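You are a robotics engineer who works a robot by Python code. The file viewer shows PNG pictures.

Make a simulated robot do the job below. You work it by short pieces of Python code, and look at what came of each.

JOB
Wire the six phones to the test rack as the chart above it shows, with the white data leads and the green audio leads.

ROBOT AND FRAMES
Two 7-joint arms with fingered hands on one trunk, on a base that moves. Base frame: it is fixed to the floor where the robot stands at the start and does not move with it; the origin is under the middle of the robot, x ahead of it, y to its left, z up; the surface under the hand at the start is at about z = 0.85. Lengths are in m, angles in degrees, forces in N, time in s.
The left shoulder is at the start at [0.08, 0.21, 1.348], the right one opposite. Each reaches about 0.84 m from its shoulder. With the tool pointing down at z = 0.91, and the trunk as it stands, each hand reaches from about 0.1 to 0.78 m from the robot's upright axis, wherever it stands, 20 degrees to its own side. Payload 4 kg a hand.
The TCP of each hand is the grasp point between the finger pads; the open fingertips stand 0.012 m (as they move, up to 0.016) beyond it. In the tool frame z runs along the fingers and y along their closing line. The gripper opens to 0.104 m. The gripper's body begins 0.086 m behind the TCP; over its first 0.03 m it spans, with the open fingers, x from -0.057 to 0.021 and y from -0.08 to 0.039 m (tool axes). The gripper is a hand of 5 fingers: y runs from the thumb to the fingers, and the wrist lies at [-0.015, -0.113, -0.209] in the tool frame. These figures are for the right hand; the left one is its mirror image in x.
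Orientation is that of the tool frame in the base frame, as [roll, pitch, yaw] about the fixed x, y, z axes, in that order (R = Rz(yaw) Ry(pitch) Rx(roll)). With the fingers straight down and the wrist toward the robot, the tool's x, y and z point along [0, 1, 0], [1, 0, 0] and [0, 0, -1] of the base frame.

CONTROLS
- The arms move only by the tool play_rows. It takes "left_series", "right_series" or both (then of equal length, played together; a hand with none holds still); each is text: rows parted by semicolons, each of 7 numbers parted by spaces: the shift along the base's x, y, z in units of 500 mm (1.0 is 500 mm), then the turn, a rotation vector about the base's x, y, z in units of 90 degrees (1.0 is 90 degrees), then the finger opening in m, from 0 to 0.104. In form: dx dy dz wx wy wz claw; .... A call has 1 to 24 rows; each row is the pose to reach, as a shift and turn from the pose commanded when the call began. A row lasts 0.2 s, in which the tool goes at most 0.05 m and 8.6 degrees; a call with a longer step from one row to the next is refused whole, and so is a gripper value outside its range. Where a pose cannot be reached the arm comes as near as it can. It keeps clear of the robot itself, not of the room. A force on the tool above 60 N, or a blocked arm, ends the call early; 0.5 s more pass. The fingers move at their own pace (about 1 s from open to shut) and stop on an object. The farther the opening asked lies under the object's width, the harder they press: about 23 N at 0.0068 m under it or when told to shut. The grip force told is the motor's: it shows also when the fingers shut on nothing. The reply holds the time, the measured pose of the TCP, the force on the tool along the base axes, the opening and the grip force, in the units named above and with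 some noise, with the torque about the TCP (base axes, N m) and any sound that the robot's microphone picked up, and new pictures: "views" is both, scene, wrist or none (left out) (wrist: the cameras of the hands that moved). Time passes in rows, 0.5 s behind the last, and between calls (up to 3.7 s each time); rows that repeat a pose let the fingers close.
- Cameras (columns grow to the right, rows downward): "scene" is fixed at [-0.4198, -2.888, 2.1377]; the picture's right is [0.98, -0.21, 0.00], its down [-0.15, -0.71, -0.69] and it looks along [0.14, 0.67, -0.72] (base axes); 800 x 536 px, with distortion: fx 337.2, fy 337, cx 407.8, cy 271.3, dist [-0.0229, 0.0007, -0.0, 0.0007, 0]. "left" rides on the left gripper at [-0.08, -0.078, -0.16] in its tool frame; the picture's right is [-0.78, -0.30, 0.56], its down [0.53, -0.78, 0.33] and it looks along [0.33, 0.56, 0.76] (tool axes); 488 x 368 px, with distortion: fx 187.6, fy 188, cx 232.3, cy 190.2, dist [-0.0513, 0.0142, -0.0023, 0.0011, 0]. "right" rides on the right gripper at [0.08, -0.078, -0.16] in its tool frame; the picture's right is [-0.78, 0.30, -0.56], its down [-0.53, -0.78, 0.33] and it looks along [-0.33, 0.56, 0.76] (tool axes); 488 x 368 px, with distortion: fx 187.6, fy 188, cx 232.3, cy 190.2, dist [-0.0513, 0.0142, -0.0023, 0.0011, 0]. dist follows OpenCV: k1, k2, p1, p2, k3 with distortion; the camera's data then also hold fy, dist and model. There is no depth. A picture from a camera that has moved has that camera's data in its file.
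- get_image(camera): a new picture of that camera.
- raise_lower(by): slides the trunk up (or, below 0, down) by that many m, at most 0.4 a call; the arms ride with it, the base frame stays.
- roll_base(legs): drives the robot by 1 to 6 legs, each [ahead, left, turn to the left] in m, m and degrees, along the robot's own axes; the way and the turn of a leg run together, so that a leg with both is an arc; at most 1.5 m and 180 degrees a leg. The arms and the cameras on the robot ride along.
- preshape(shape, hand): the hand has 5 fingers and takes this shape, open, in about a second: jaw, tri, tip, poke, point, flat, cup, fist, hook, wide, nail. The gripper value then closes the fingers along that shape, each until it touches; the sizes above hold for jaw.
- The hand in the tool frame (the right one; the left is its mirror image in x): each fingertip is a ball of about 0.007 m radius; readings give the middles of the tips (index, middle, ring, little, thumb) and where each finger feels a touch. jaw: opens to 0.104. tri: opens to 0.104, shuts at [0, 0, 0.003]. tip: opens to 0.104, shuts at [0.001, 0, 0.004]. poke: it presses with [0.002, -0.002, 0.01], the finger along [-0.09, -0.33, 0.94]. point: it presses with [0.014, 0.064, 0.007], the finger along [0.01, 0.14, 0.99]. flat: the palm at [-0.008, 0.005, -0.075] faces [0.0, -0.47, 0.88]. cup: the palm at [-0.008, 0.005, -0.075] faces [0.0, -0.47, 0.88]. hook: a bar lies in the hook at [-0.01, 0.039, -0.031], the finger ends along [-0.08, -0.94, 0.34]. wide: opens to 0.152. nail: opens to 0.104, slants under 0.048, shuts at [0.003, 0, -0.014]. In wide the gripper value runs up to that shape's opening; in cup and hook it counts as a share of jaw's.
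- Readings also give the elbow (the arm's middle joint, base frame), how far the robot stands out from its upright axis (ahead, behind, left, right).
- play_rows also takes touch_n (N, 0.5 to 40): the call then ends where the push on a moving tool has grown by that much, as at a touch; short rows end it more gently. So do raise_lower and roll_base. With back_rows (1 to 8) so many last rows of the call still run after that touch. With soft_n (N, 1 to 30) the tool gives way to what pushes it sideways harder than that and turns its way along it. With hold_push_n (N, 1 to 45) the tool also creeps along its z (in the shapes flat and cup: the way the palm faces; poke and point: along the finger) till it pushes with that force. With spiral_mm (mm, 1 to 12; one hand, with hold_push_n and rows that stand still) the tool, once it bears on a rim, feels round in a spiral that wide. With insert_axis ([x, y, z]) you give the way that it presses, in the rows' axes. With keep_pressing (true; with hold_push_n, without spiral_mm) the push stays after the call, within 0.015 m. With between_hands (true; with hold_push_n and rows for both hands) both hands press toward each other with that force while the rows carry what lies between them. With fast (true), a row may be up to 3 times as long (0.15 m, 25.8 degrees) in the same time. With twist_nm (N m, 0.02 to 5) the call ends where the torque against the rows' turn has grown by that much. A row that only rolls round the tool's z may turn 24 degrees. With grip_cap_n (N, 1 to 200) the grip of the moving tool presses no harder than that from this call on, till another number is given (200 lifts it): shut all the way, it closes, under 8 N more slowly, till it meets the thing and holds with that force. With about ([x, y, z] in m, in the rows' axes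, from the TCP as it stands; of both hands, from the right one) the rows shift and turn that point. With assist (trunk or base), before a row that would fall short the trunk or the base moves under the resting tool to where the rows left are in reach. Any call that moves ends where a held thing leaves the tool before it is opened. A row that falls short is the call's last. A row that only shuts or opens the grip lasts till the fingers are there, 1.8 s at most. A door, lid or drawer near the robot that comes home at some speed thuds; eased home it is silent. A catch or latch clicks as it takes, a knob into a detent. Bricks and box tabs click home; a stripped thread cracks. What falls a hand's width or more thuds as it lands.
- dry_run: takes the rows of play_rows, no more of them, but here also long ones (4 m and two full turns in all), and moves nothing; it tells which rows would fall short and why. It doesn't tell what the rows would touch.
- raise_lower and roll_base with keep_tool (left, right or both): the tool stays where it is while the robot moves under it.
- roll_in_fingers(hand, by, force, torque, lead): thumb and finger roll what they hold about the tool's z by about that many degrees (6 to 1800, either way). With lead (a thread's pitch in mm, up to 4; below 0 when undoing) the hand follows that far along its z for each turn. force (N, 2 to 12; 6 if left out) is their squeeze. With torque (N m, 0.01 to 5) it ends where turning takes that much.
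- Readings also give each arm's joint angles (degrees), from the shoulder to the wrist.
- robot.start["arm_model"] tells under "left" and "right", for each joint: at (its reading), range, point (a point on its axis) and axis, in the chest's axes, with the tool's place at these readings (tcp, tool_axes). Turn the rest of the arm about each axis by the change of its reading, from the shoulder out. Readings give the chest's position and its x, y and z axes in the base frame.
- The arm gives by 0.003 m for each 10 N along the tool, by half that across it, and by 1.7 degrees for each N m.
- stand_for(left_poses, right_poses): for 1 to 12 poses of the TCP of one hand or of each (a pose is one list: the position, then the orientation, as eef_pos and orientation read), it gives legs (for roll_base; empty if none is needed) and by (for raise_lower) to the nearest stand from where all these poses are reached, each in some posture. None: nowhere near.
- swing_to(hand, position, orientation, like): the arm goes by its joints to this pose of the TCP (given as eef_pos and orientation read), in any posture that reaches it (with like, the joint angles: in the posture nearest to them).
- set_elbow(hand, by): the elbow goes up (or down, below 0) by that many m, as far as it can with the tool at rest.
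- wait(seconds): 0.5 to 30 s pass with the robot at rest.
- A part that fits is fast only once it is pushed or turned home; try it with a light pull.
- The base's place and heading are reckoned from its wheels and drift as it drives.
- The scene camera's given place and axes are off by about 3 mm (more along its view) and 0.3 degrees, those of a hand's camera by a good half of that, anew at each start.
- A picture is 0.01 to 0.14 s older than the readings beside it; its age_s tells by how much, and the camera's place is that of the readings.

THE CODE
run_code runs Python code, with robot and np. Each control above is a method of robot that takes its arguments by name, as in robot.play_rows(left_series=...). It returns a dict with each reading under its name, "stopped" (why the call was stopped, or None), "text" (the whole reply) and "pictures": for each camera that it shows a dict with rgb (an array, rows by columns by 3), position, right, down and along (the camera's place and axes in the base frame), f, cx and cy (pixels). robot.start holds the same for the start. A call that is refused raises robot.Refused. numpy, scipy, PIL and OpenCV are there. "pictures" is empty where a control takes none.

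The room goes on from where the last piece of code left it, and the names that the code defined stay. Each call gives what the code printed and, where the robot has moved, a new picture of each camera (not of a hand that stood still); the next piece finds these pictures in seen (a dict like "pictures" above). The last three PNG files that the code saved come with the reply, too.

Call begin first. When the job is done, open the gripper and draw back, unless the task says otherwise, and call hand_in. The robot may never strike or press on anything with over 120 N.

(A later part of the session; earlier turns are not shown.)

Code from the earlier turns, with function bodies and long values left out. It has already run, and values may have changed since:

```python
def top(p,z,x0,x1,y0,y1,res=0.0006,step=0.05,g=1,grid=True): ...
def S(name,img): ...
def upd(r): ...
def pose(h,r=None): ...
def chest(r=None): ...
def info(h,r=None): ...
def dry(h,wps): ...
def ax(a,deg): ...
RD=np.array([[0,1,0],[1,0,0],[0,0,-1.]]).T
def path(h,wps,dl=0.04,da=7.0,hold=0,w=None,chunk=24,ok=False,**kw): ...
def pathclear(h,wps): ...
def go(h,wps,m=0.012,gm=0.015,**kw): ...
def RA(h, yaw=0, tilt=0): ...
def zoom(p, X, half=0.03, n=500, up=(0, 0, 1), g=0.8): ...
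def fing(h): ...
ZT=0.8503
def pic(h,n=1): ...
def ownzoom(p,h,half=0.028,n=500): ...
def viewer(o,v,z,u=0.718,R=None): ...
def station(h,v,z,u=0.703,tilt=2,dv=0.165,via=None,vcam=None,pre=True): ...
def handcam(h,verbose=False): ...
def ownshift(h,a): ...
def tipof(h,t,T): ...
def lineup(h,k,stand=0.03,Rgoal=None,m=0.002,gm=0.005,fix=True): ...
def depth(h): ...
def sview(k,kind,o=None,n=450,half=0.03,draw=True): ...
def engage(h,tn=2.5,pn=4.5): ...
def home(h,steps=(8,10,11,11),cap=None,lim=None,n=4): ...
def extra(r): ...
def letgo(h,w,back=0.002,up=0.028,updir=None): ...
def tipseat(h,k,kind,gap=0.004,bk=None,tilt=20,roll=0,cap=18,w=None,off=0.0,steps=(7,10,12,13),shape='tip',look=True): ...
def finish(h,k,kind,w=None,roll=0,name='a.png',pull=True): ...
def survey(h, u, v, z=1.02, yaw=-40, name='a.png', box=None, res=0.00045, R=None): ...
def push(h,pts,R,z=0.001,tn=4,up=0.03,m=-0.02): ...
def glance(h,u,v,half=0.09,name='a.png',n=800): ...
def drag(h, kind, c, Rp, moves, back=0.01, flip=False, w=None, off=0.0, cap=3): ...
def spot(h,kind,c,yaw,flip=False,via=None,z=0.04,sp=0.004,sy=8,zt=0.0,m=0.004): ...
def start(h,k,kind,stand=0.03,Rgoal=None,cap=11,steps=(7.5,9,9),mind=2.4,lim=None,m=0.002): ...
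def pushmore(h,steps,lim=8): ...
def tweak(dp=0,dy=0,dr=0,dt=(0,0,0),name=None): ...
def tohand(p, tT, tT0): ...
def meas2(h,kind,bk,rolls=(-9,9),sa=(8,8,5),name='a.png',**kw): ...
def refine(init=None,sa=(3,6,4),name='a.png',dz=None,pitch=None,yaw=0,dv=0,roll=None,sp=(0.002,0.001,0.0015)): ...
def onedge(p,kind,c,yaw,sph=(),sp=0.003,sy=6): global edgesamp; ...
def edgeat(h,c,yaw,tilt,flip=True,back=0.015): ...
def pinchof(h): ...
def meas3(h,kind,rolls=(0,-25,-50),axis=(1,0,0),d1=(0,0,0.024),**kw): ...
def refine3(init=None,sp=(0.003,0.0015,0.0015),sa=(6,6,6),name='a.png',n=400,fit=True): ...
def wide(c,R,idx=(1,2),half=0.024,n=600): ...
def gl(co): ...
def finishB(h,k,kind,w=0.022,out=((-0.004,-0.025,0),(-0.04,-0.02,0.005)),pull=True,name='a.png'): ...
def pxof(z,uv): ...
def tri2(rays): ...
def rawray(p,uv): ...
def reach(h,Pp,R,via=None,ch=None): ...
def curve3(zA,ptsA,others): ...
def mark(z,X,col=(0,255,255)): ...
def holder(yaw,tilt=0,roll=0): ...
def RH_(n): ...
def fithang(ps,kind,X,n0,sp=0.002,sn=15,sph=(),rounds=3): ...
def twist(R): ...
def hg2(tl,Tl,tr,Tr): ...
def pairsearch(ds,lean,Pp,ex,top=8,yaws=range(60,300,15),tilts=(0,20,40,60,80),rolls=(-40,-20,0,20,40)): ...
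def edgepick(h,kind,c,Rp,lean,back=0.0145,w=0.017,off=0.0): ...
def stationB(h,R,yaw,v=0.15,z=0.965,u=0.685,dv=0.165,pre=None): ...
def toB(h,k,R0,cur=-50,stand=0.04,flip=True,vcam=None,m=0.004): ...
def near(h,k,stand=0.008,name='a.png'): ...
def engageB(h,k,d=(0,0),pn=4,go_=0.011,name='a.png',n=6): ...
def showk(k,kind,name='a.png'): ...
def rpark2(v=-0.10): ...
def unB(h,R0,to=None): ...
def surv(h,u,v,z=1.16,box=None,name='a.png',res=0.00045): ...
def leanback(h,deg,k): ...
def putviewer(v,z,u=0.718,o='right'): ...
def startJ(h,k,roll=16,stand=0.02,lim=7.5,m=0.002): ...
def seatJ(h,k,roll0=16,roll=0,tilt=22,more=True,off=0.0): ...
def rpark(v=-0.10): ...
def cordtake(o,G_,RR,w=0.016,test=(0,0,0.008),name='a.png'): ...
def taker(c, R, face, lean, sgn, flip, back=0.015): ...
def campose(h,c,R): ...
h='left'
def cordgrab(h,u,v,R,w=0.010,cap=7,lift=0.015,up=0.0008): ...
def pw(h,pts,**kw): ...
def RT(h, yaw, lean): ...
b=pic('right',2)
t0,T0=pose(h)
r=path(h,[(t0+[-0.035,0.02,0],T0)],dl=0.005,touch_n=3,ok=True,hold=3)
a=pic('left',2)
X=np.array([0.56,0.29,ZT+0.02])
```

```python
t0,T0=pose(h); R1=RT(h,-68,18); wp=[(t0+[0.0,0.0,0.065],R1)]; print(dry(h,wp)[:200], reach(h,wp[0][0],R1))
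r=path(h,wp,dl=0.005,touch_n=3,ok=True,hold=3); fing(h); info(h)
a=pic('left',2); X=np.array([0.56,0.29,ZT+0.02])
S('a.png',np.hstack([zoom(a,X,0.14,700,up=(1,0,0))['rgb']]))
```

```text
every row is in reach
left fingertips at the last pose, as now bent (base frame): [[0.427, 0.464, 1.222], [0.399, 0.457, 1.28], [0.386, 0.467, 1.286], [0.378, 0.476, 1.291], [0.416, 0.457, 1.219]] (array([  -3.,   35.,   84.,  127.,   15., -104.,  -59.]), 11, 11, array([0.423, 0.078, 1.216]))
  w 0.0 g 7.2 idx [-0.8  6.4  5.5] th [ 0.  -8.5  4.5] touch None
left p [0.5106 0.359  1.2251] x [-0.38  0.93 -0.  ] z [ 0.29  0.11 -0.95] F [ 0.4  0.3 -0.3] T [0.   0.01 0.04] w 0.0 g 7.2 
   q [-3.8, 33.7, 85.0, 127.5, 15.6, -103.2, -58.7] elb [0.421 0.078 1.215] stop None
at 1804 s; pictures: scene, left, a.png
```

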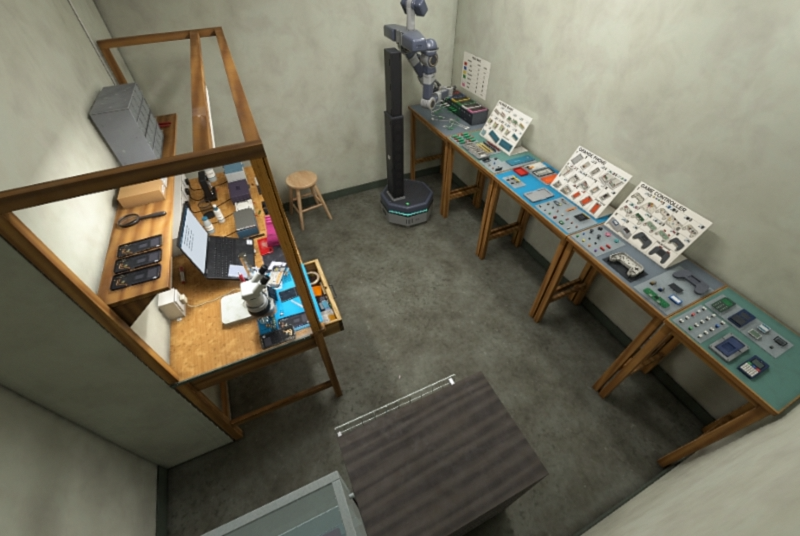

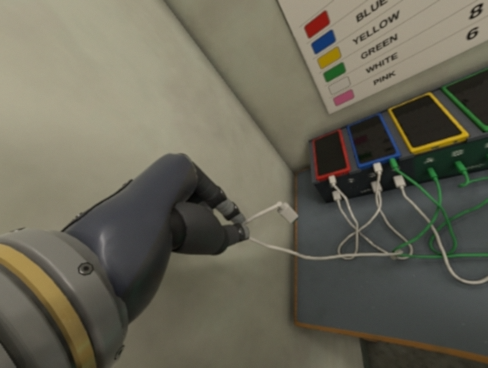

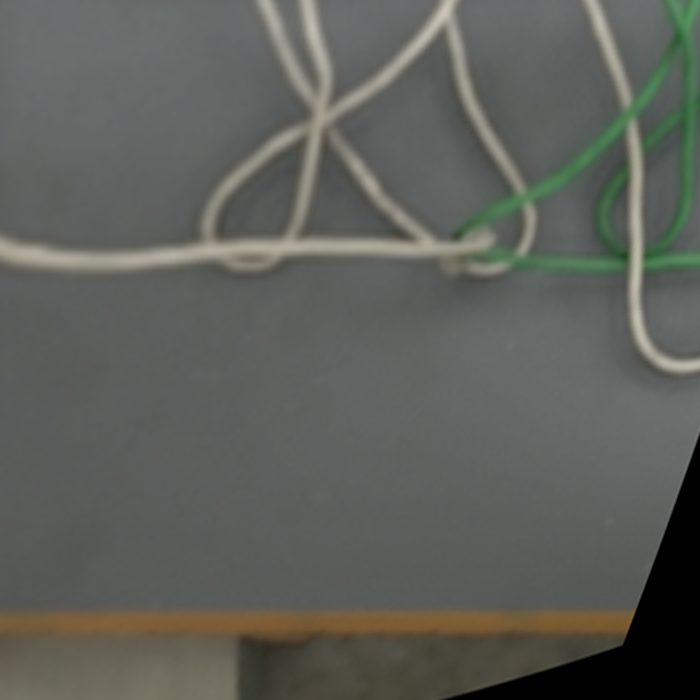

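```python
Rr=RA('right',115,25)
print(reach('right',[0.53,0.10,1.05],Rr))
go('right',[([0.52,0.08,1.12],RA('right',115,70)),([0.53,0.09,1.03],Rr)],chunk=6,hold=2); info('right')
b=pic('right',3); X=np.array([0.585,0.25,ZT+0.03]); a=pic('left',3)
S('a.png',np.hstack([zoom(a,X,0.07,600,up=(1,0,0))['rgb'],zoom(b,X,0.07,600)['rgb']]))
```

```text
(array([-18.,  18., -44.,  85.,   7., -55.,  46.]), 60, 43, array([ 0.333, -0.302,  1.174]))
right p [0.5295 0.0879 1.0302] x [-0.39  0.82  0.42] z [-0.18  0.38 -0.91] F [-0.1  0.6  0.6] T [-0.02  0.04 -0.04] w 0.0114 g 0.1 
   q [-24.6, 13.0, -31.9, 84.1, 5.2, -51.5, 39.7] elb [ 0.305 -0.3    1.169] stop None
at 1811 s; pictures: scene, right, a.png
```

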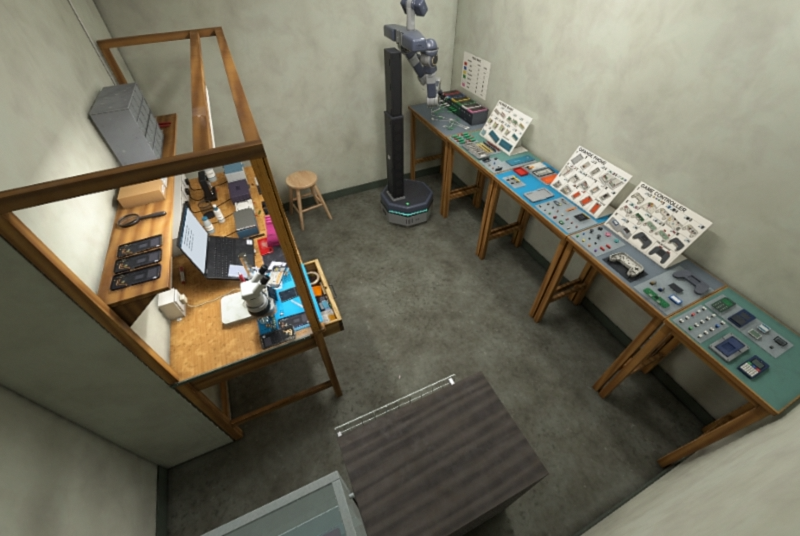

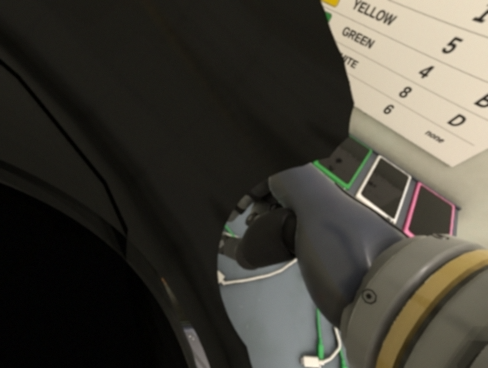

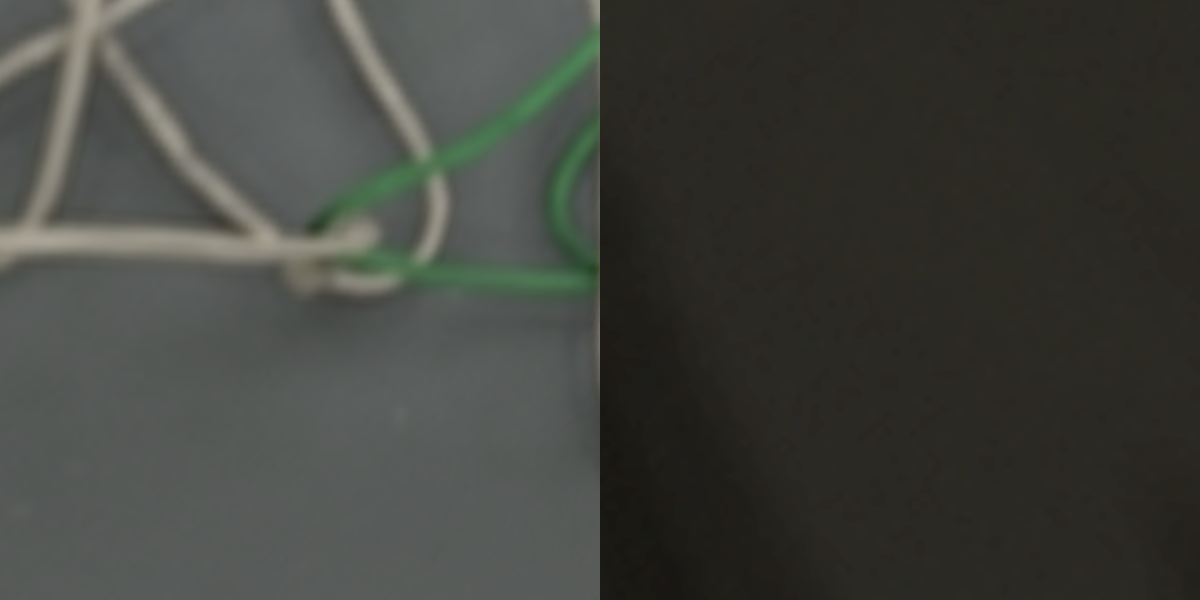

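```python
go('right',[([0.53,-0.02,0.99],RA('right',115,35))],chunk=6,hold=1,gm=0.0); info('right')
wp=[(np.array([0.575,0.26,1.235]),RT(h,-72,22))]; print(dry(h,wp)[:60], reach(h,*wp[0]))
r=path(h,wp,dl=0.008,touch_n=3,ok=True,hold=3); fing(h); info(h)
b=pic('right',3); X=np.array([0.585,0.24,ZT+0.04]); a=pic('left',3)
S('a.png',np.hstack([zoom(a,X,0.08,600,up=(1,0,0))['rgb'],zoom(b,X,0.08,600)['rgb']]))
```

```text
right p [ 0.5294 -0.0195  0.99  ] x [-0.34  0.74  0.58] z [-0.25  0.52 -0.82] F [0.4 0.2 0.2] T [-0.01  0.02 -0.02] w 0.0114 g 0.3 
   q [-7.2, -4.1, -19.9, 87.8, 35.5, -47.1, -2.7] elb [ 0.21  -0.325  1.165] stop None
every row is in reach
left fingertips at the last pose, as n (array([-44.,  35.,  98., 135.,   8., -86., -49.]), 12, 12, array([ 0.365, -0.029,  1.22 ]))
  w 0.0 g 6.9 idx [-0.7  7.7  5.2] th [ 0.  -8.5  4.5] touch None
left p [0.5754 0.2593 1.2355] x [-0.31  0.95  0.  ] z [ 0.35  0.12 -0.93] F [-0.1  0.  -0.4] T [-0.02  0.    0.  ] w 0.0 g 6.9 
   q [-45.2, 38.0, 100.1, 135.3, 6.4, -85.3, -52.0] elb [ 0.372 -0.039  1.231] stop None
at 1818 s; pictures: scene, right, left, a.png
```

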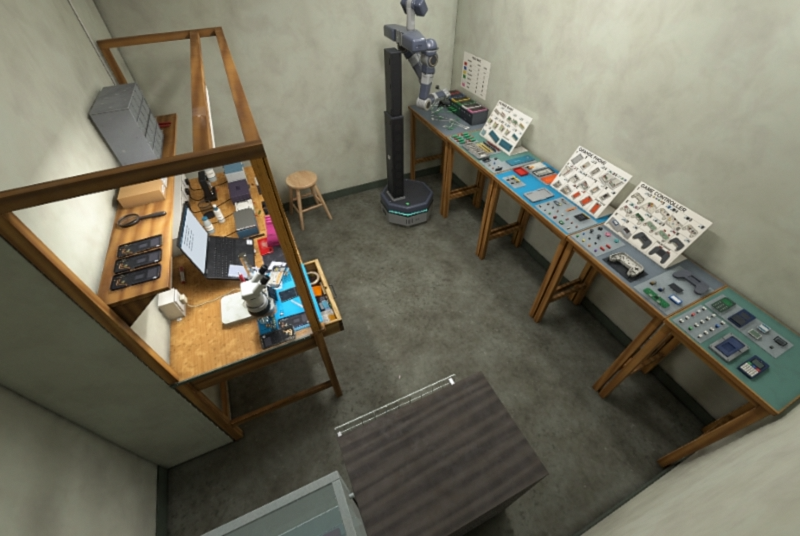

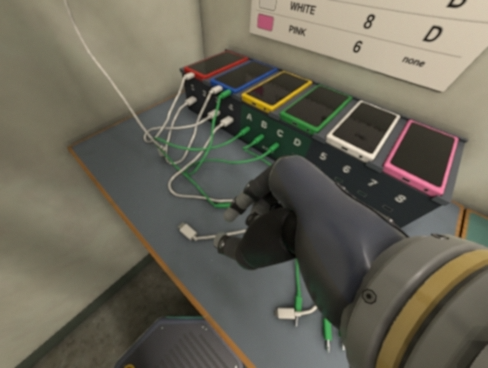

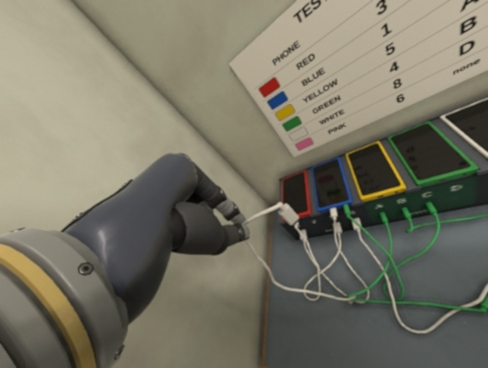

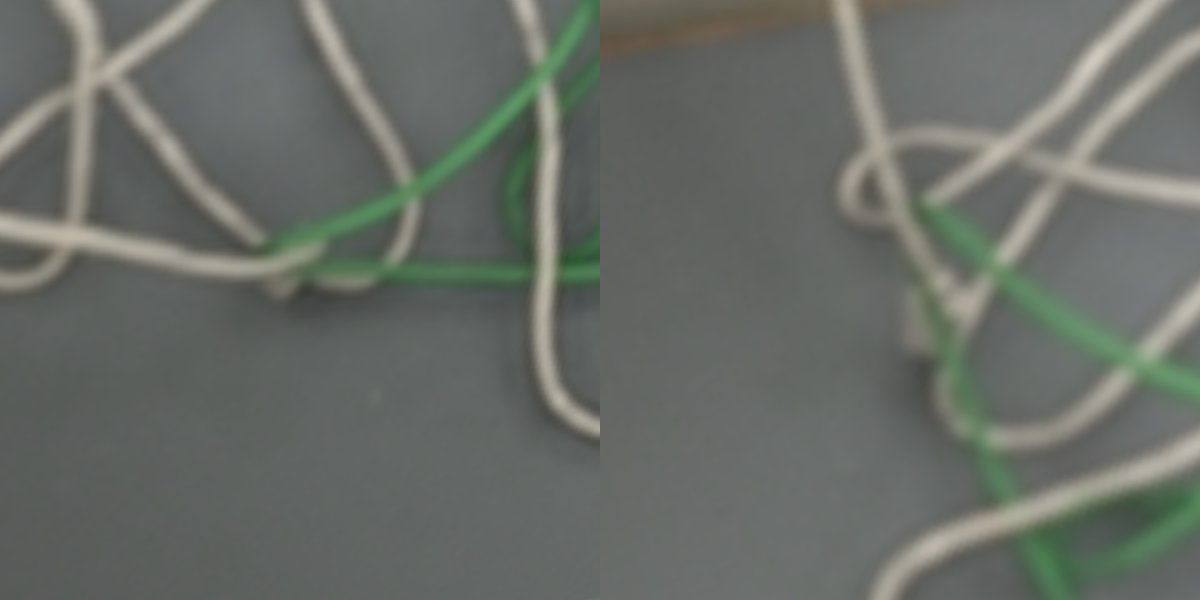

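```python
for P_,ln in (([0.60,0.25,1.30],42),([0.62,0.24,1.31],45),([0.60,0.25,1.33],55)):
    print(P_,reach(h,P_,RT(h,-72,ln)))
wp=[(np.array([0.61,0.245,1.30]),RT(h,-72,42))]
if 'every row' in dry(h,wp):
    r=path(h,wp,dl=0.006,da=3,touch_n=3,ok=True,hold=3); fing(h); info(h)
b=pic('right',3); X=np.array([0.585,0.24,ZT+0.06]); a=pic('left',3)
S('a.png',np.hstack([zoom(a,X,0.10,600,up=(1,0,0))['rgb'],zoom(b,X,0.10,600)['rgb']]))
```

```text
[0.6, 0.25, 1.3] (array([-55.,  41., 110., 139.,  25., -72., -59.]), 8, 8, array([ 0.354, -0.071,  1.243]))
[0.62, 0.24, 1.31] (array([-59.,  42., 109., 138.,  24., -65., -59.]), 9, 9, array([ 0.344, -0.081,  1.247]))
[0.6, 0.25, 1.33] (array([-62.,  43., 123., 139.,  46., -64., -71.]), 8, 8, array([ 0.337, -0.089,  1.251]))
  w 0.0 g 7.1 idx [-0.7  7.7  5.2] th [ 0.  -8.5  4.5] touch None
left p [0.609  0.2459 1.2998] x [-0.31  0.95  0.  ] z [ 0.64  0.21 -0.74] F [ 0.1 -0.  -0.1] T [-0.02 -0.06 -0.02] w 0.0 g 7.1 
   q [-57.8, 42.4, 110.8, 137.7, 24.5, -68.1, -60.4] elb [ 0.348 -0.079  1.246] stop None
at 1824 s; pictures: scene, left, a.png
```

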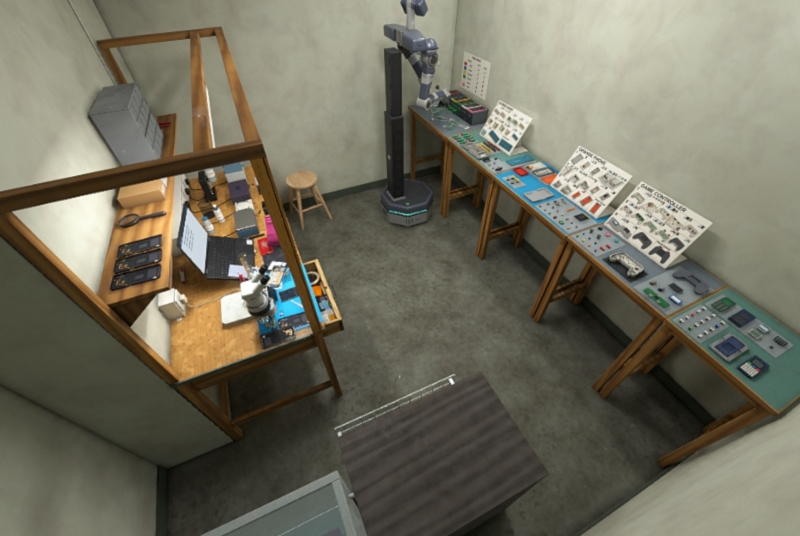

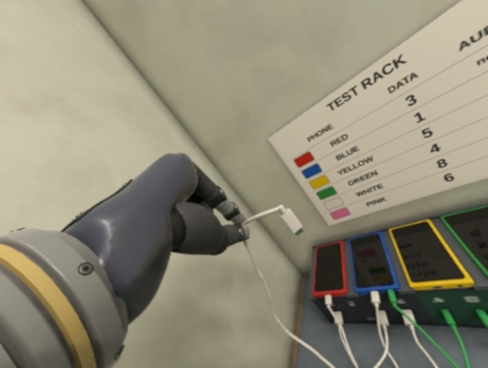

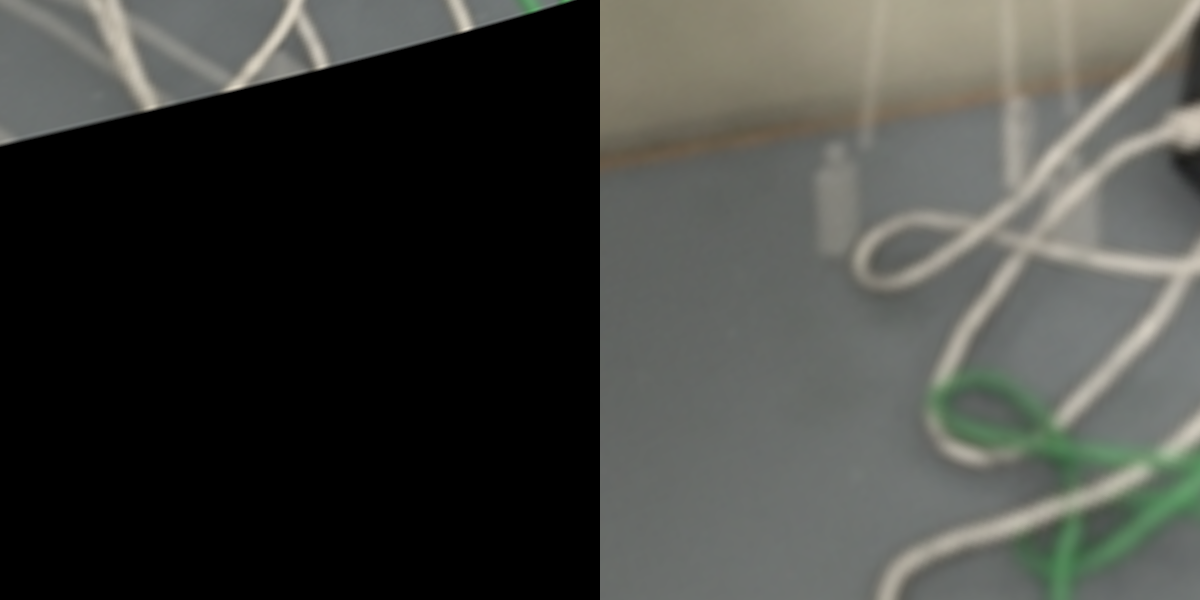

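```python
upd(robot.wait(seconds=6))
wp=[(np.array([0.555,0.19,1.295]),RT(h,-80,48))]; print(reach(h,*wp[0]),dry(h,wp)[:50])
if 'every row' in dry(h,wp): r=path(h,wp,dl=0.006,da=3,hold=3)
upd(robot.wait(seconds=8)); fing(h); info(h)
b=pic('right',1); X=np.array([0.55,0.22,ZT+0.05]); z=zoom(b,X,0.13,700); 
mark(z,[[0.51,0.2,ZT],[0.55,0.2,ZT],[0.51,0.25,ZT],[0.55,0.25,ZT]]); S('a.png',z['rgb'])
```

```text
(array([-79.,  49., 147., 145.,  57., -73., -77.]), 0, 0, array([ 0.29 , -0.126,  1.281])) left hand would fall short: row 1 (row 1: the arm 
  w 0.0 g 7.0 idx [-0.7  7.7  5.2] th [ 0.  -8.5  4.5] touch None
left p [0.6089 0.2459 1.2998] x [-0.31  0.95  0.  ] z [ 0.64  0.21 -0.74] F [ 0.8  0.  -0.2] T [0.01 0.03 0.  ] w 0.0 g 7.0 
   q [-57.8, 42.4, 110.8, 137.7, 24.4, -68.1, -60.4] elb [ 0.348 -0.079  1.246] stop None
at 1842 s; pictures: scene, a.png
```

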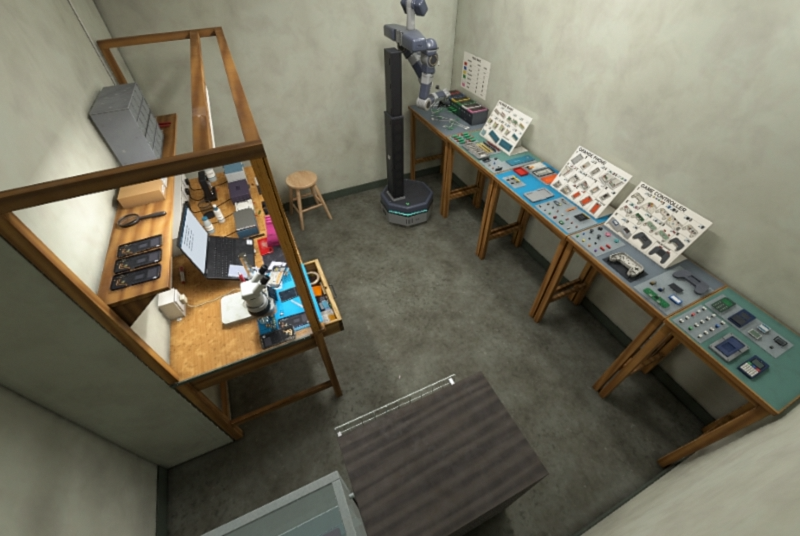

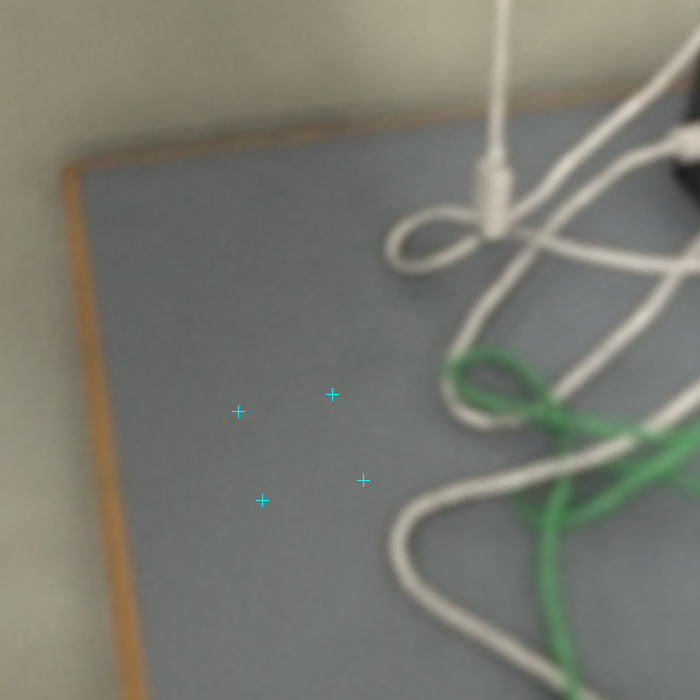

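```python
for P_ in ([0.535,0.23,1.26],[0.535,0.27,1.26]):
    for yaw in (-40,-60,-80):
        for ln in (15,30):
            print(P_,yaw,ln,reach(h,P_,RT(h,yaw,ln)))
print(chest())
```

```text
[0.535, 0.23, 1.26] -40 15 (array([-68.,  87., 100., 141., -51., -40., -37.]), 6, 4, array([ 0.348, -0.178,  1.452]))
[0.535, 0.23, 1.26] -40 30 (array([-81.,  84., 120., 142.,  -9., -17., -58.]), 5, 4, array([ 0.284, -0.191,  1.447]))
[0.535, 0.23, 1.26] -60 15 (array([-54.,  53.,  93., 145., -25., -83., -46.]), 2, 2, array([ 0.378, -0.101,  1.288]))
[0.535, 0.23, 1.26] -60 30 None
[0.535, 0.23, 1.26] -80 15 (array([ -28.,   34.,   81.,  141.,    6., -111.,  -49.]), 4, 4, array([0.392, 0.012, 1.216]))
[0.535, 0.23, 1.26] -80 30 (array([-54.,  32., 122., 144.,  33., -94., -58.]), 3, 3, array([ 0.342, -0.04 ,  1.219]))
[0.535, 0.27, 1.26] -40 15 (array([-55.,  72.,  95., 139., -44., -57., -40.]), 8, 5, array([ 0.4  , -0.141,  1.378]))
[0.535, 0.27, 1.26] -40 30 (array([-70.,  74., 117., 142.,  -9., -32., -56.]), 5, 5, array([ 0.337, -0.173,  1.394]))
[0.535, 0.27, 1.26] -60 15 (array([-37.,  45.,  86., 141., -16., -93., -46.]), 6, 5, array([ 0.412, -0.037,  1.254]))
[0.535, 0.27, 1.26] -60 30 (array([-60.,  46., 120., 145.,  13., -71., -57.]), 2, 2, array([ 0.353, -0.095,  1.267]))
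[0.535, 0.27, 1.26] -80 15 (array([ -11.,   34.,   73.,  136.,   11., -114.,  -50.]), 1, 1, array([0.411, 0.058, 1.214]))
[0.535, 0.27, 1.26] -80 30 (array([-36.,  23., 108., 138.,  39., -97., -53.]), 9, 8, array([0.344, 0.021, 1.193]))
(array([ 0.1768, -0.0995,  1.4666]), array([[ 1.    ,  0.0097,  0.0016],
       [-0.0097,  1.    ,  0.0001],
       [-0.0016, -0.0001,  1.    ]]))
at 1842 s; pictures: none, as the robot has not moved
```

```python
wp=[(np.array([0.565,0.245,1.27]),RT(h,-76,30)),(np.array([0.525,0.235,1.245]),RT(h,-78,18))]; print(dry(h,wp)[:150])
if 'every row' in dry(h,wp): r=path(h,wp,dl=0.003,da=2,hold=6)
fing(h); info(h)
b=pic('right',1); X=np.array([0.55,0.25,ZT+0.05]); z=zoom(b,X,0.13,700); 
mark(z,[[0.51,0.2,ZT],[0.55,0.2,ZT],[0.51,0.25,ZT],[0.55,0.25,ZT]]); a=pic('left',1)
S('a.png',np.hstack([z['rgb'],top(a,ZT+0.005,0.44,0.72,0.16,0.46,0.0004,0.02,g=0.8,grid=False)]))
```

```text
every row is in reach
left fingertips at the last pose, as now bent (base frame): [[0.471, 0.345, 1.241], [0.441, 0.343, 1.299], [0.429, 0.355, 1.305]
  w 0.0 g 7.2 idx [-0.7  7.7  5.2] th [ 0.  -8.5  4.5] touch None
left p [0.5266 0.2363 1.2449] x [-0.21  0.98 -0.01] z [ 0.3   0.06 -0.95] F [0.5 0.2 0.3] T [ 0.03  0.01 -0.03] w 0.0 g 7.2 
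   q [-42.1, 29.4, 101.5, 142.9, 15.7, -101.7, -49.3] elb [ 0.352 -0.008  1.206] stop None
at 1852 s; pictures: scene, left, a.png
```

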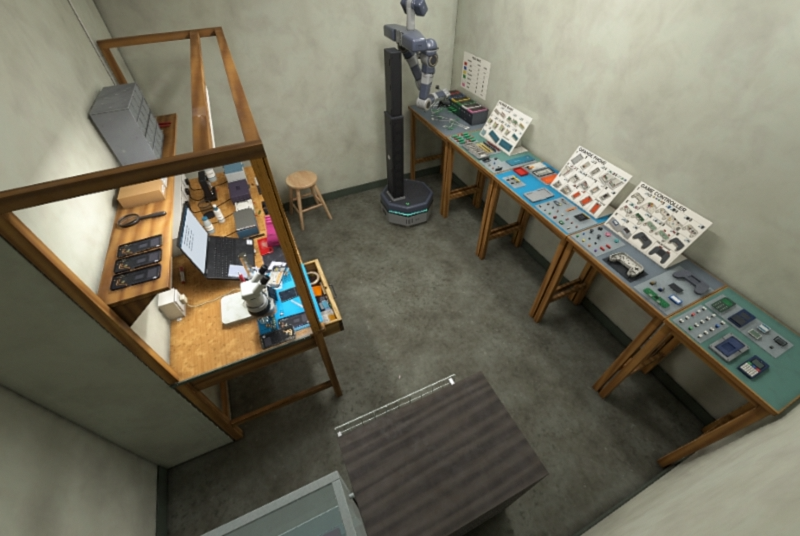

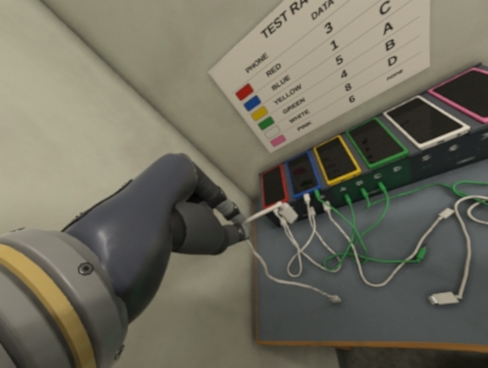

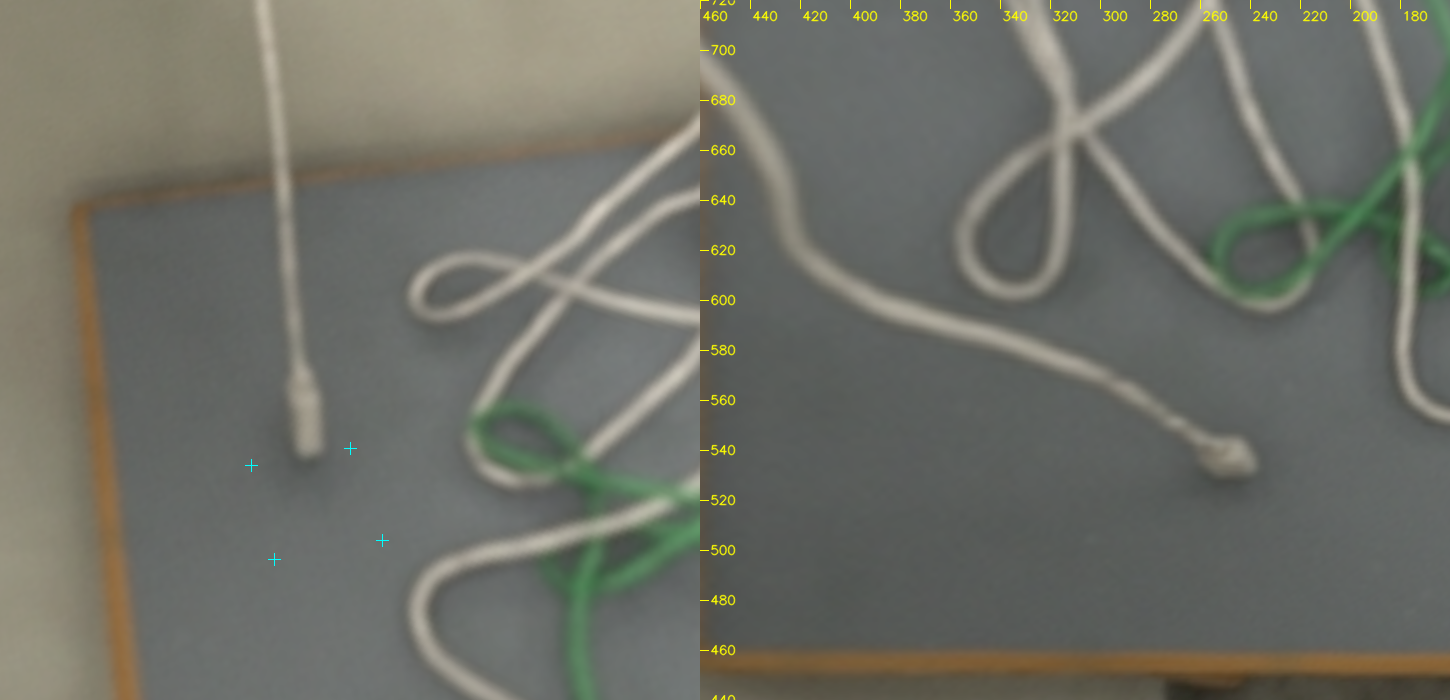

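```python
wp=[(np.array([0.525,0.245,1.25]),RT(h,-45,12)),(np.array([0.535,0.32,1.225]),RT(h,-40,10)),(np.array([0.53,0.38,1.17]),RT(h,-45,5)),(np.array([0.53,0.405,1.10]),RT(h,-50,0))]
print(dry(h,wp)[:200],pathclear(h,wp))
if 'every row' in dry(h,wp): r=go(h,wp,dl=0.006,da=3,hold=3,chunk=8,m=0.01)
fing(h); info(h)
b=pic('right',1); X=np.array([0.55,0.30,ZT+0.05]); z=zoom(b,X,0.14,700); a=pic('left',1)
S('a.png',np.hstack([z['rgb'],top(a,ZT+0.005,0.44,0.72,0.16,0.47,0.0004,0.02,g=0.8,grid=False)]))
```

```text
left hand would fall short: row 1, 2 (row 1: the arm would meet the robot's body; short by 0.003 m and 10.0 degrees; another posture of the arm reaches the last pose; with assist the robot looks for a ((np.float64(0.017), np.int64(5), 'leftwall'), np.float64(0.223))
  w 0.0 g 7.2 idx [-0.7  7.7  5.2] th [ 0.  -8.5  4.5] touch None
left p [0.5266 0.2363 1.2449] x [-0.21  0.98 -0.01] z [ 0.3   0.06 -0.95] F [0.5 0.2 0.3] T [ 0.03  0.01 -0.03] w 0.0 g 7.2 
   q [-42.1, 29.4, 101.5, 142.9, 15.7, -101.7, -49.3] elb [ 0.352 -0.008  1.206] stop None
at 1852 s; pictures: scene, a.png
```

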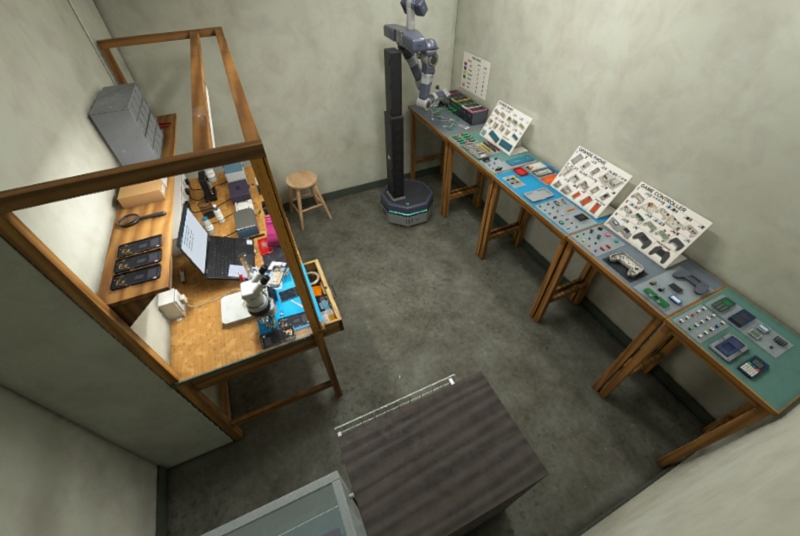

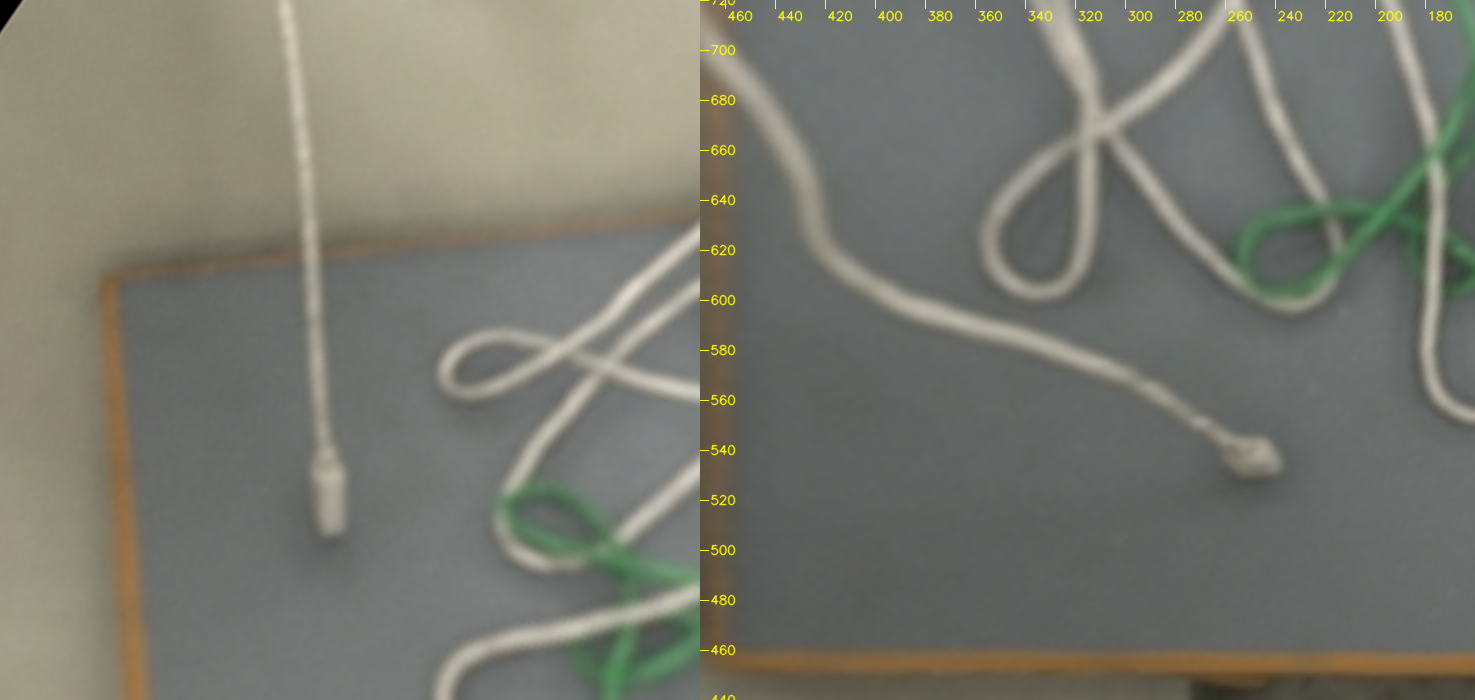

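```python
wp=[(np.array([0.53,0.32,1.225]),RT(h,-66,12)),(np.array([0.53,0.375,1.17]),RT(h,-45,5)),(np.array([0.53,0.40,1.10]),RT(h,-40,0))]
print(dry(h,wp)[:200],pathclear(h,wp))
if 'every row' in dry(h,wp): r=go(h,wp,dl=0.006,da=3,hold=3,chunk=8,m=0.01)
fing(h); info(h)
b=pic('right',1); X=np.array([0.55,0.30,ZT+0.05]); z=zoom(b,X,0.14,700); a=pic('left',1)
S('a.png',np.hstack([z['rgb'],top(a,ZT+0.005,0.44,0.72,0.16,0.47,0.0004,0.02,g=0.8,grid=False)]))
```

```text
every row is in reach
left fingertips at the last pose, as now bent (base frame): [[0.435, 0.509, 1.094], [0.422, 0.506, 1.157], [0.407, 0.511, 1.165], [0.396, 0.516, 1.17], [0.427, 0.496, 1.095]] ((np.float64(0.026), np.int64(5), 'leftwall'), np.float64(0.241))
  w 0.0 g 6.6 idx [-1.4  5.9  4.6] th [ 0.4 -8.7  4.8] touch None
left p [0.5291 0.3979 1.0996] x [-0.76  0.65 -0.  ] z [ 0.  0. -1.] F [ 0.9 -0.7  0.5] T [ 0.    0.02 -0.04] w 0.0 g 6.6 
   q [-17.8, 31.2, 87.2, 107.5, -14.7, -73.4, -28.8] elb [0.394 0.04  1.207] stop None
at 1863 s; pictures: scene, left, a.png
```

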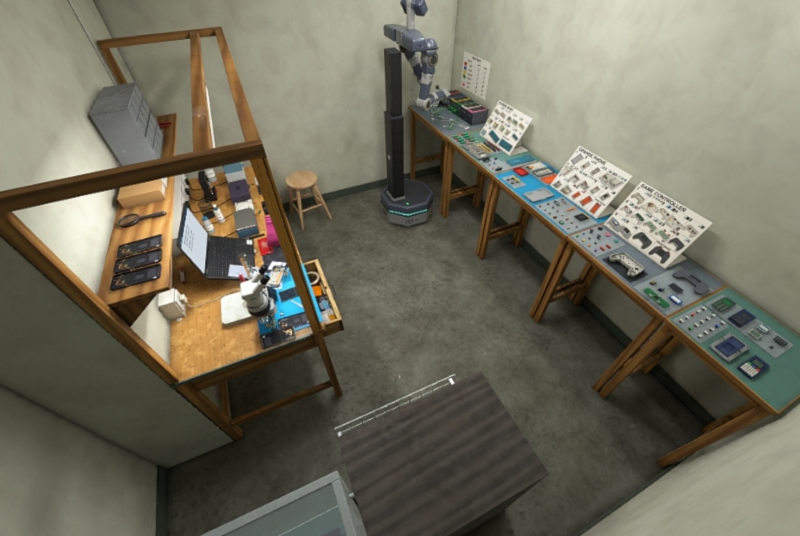

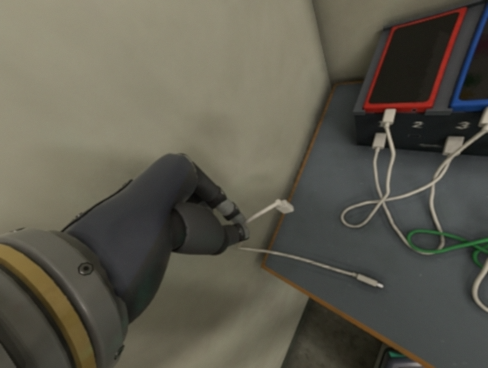

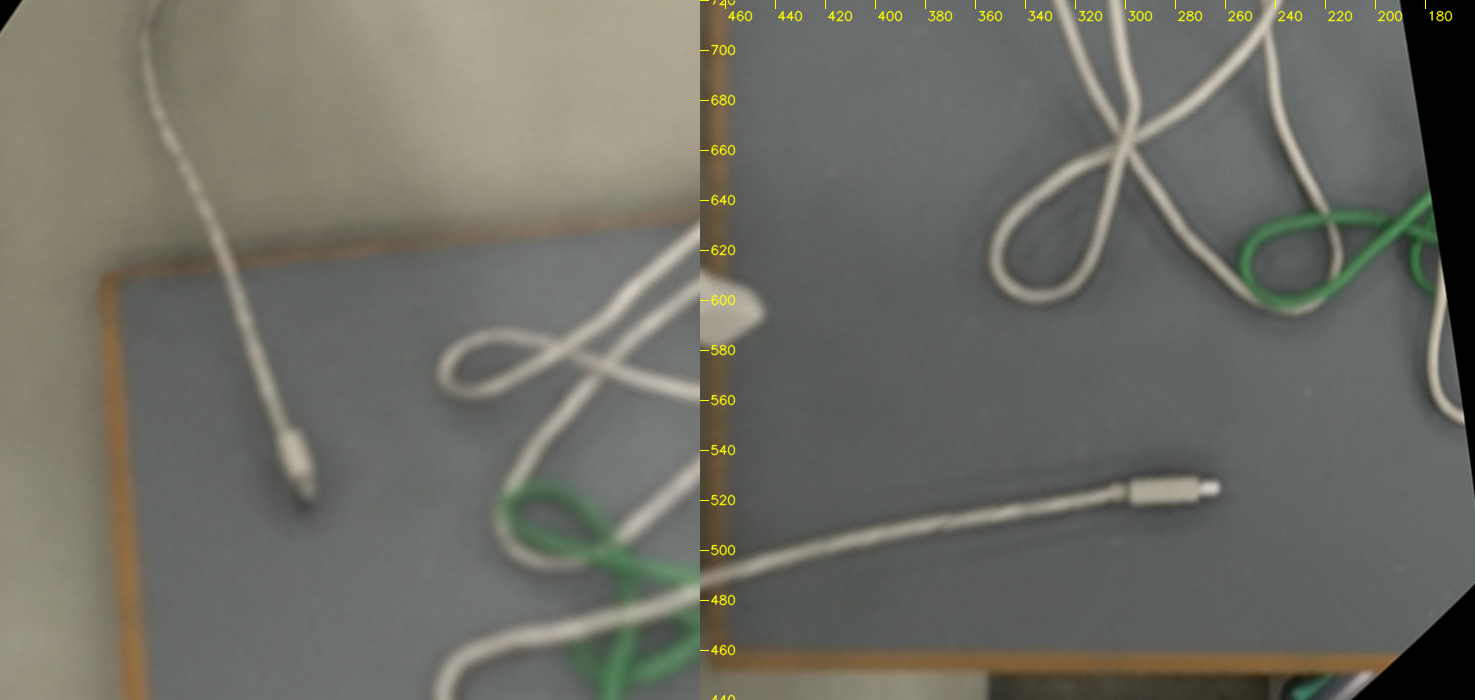

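```python
wp=[(np.array([0.56,0.405,1.04]),RT(h,-25,0)),(np.array([0.60,0.405,0.99]),RT(h,-15,0))]
print(dry(h,wp)[:100],pathclear(h,wp))
go(h,wp,dl=0.006,da=3,hold=1,chunk=8,m=0.01)
r=upd(robot.raise_lower(by=-0.197,keep_tool='both')); print(r['stopped'],chest()[0]); fing(h); info(h); info('right')
b=pic('right',1); X=np.array([0.57,0.33,ZT+0.05]); z=zoom(b,X,0.14,700); a=pic('left',1)
S('a.png',np.hstack([z['rgb'],top(a,ZT+0.005,0.44,0.72,0.16,0.47,0.0004,0.02,g=0.8,grid=False)]))
```

```text
every row is in reach
left fingertips at the last pose, as now bent (base frame): [[0.5, 0.531, 0.98 ((np.float64(0.028), np.int64(5), 'leftwall'), np.float64(0.305))
None [ 0.1759 -0.0998  1.2689]
  w 0.0 g 6.8 idx [-1.4  5.9  4.6] th [ 0.4 -8.7  4.8] touch None
left p [0.6003 0.4066 0.9896] x [-0.97  0.26  0.  ] z [-0. -0. -1.] F [-0.3 -0.  -0.1] T [0. 0. 0.] w 0.0 g 6.8 
   q [-15.6, 59.9, 77.7, 98.6, -60.9, -68.0, -0.1] elb [0.496 0.021 1.114] stop None
right p [ 0.529  -0.0194  0.9922] x [-0.35  0.74  0.57] z [-0.24  0.52 -0.82] F [0.1 0.3 0.1] T [-0.03  0.02 -0.02] w 0.0114 g 0.0 
   q [-8.2, 9.0, -22.5, 116.2, 26.7, -80.2, 24.6] elb [ 0.282 -0.317  0.971] stop None
at 1873 s; pictures: scene, left, a.png
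```

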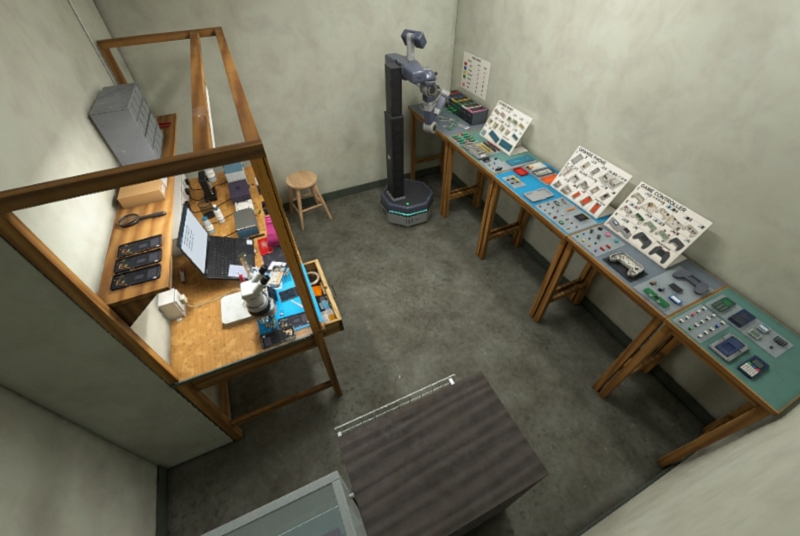

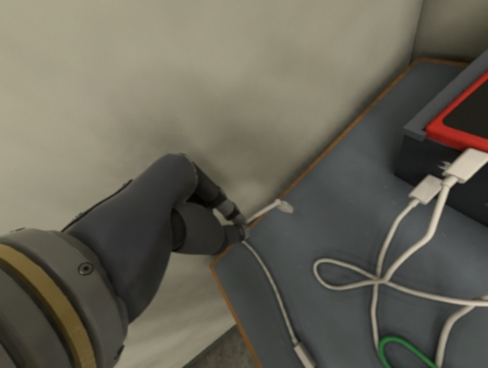

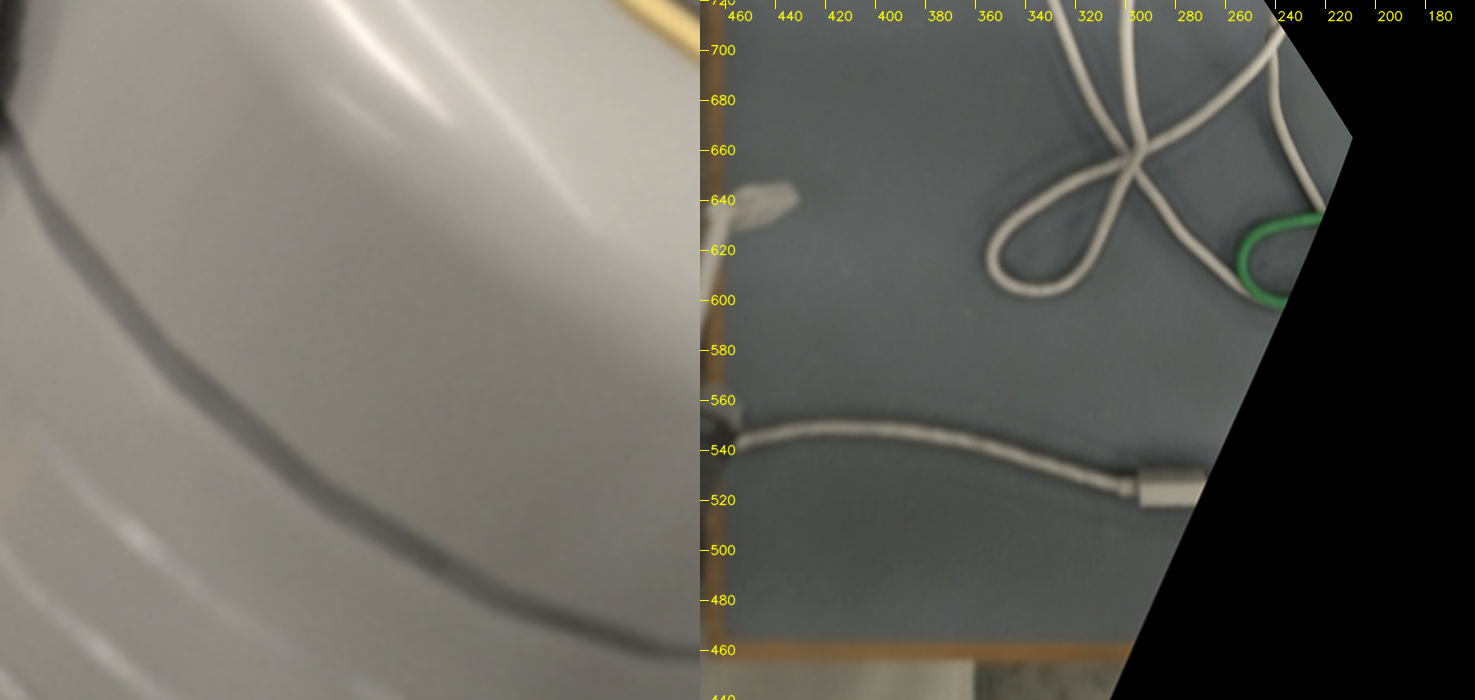

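```python
go('right',[([0.545,-0.12,0.98],RA('right',115,30))],chunk=6,hold=1,gm=0.0)
r=upd(robot.set_elbow(hand='left',by=-0.12)); print(r['stopped']); info(h)
wp=[(np.array([0.64,0.405,0.945]),RT(h,-12,0)),(np.array([0.67,0.405,0.905]),RT(h,-10,0)),(np.array([0.675,0.405,0.870]),RT(h,-10,0))]
print(dry(h,wp)[:100],pathclear(h,wp))
go(h,wp,dl=0.006,da=3,hold=1,chunk=8,m=0.005); fing(h); info(h)
a=pic('left',1)
S('a.png',np.hstack([top(a,ZT+0.005,0.48,0.80,0.20,0.48,0.0005,0.02,g=0.8,grid=False)]))
```

```text
None
left p [0.5992 0.4074 0.9889] x [-0.97  0.26  0.  ] z [-0. -0. -1.] F [-0.2 -1.4 -1. ] T [ 0.03 -0.02  0.02] w 0.0 g 6.6 
   q [31.2, 29.9, 2.7, 98.5, -25.3, -98.2, 31.4] elb [0.373 0.176 1.   ] stop None
every row is in reach
left fingertips at the last pose, as now bent (base frame): [[0.574, 0.545, 0. ((np.float64(0.008), np.int64(0), 'table'), np.float64(0.359))
  w 0.0 g 7.0 idx [-1.4  5.9  4.6] th [ 0.4 -8.7  4.8] touch None
left p [0.6759 0.4028 0.8711] x [-0.98  0.18  0.  ] z [-0. -0. -1.] F [ 0.6 -0.4  0.5] T [-0.01  0.01  0.01] w 0.0 g 7.0 
   q [25.3, 30.9, 1.7, 71.2, -30.3, -79.4, 52.8] elb [0.38  0.167 0.997] stop None
at 1884 s; pictures: scene, right, left, a.png
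```

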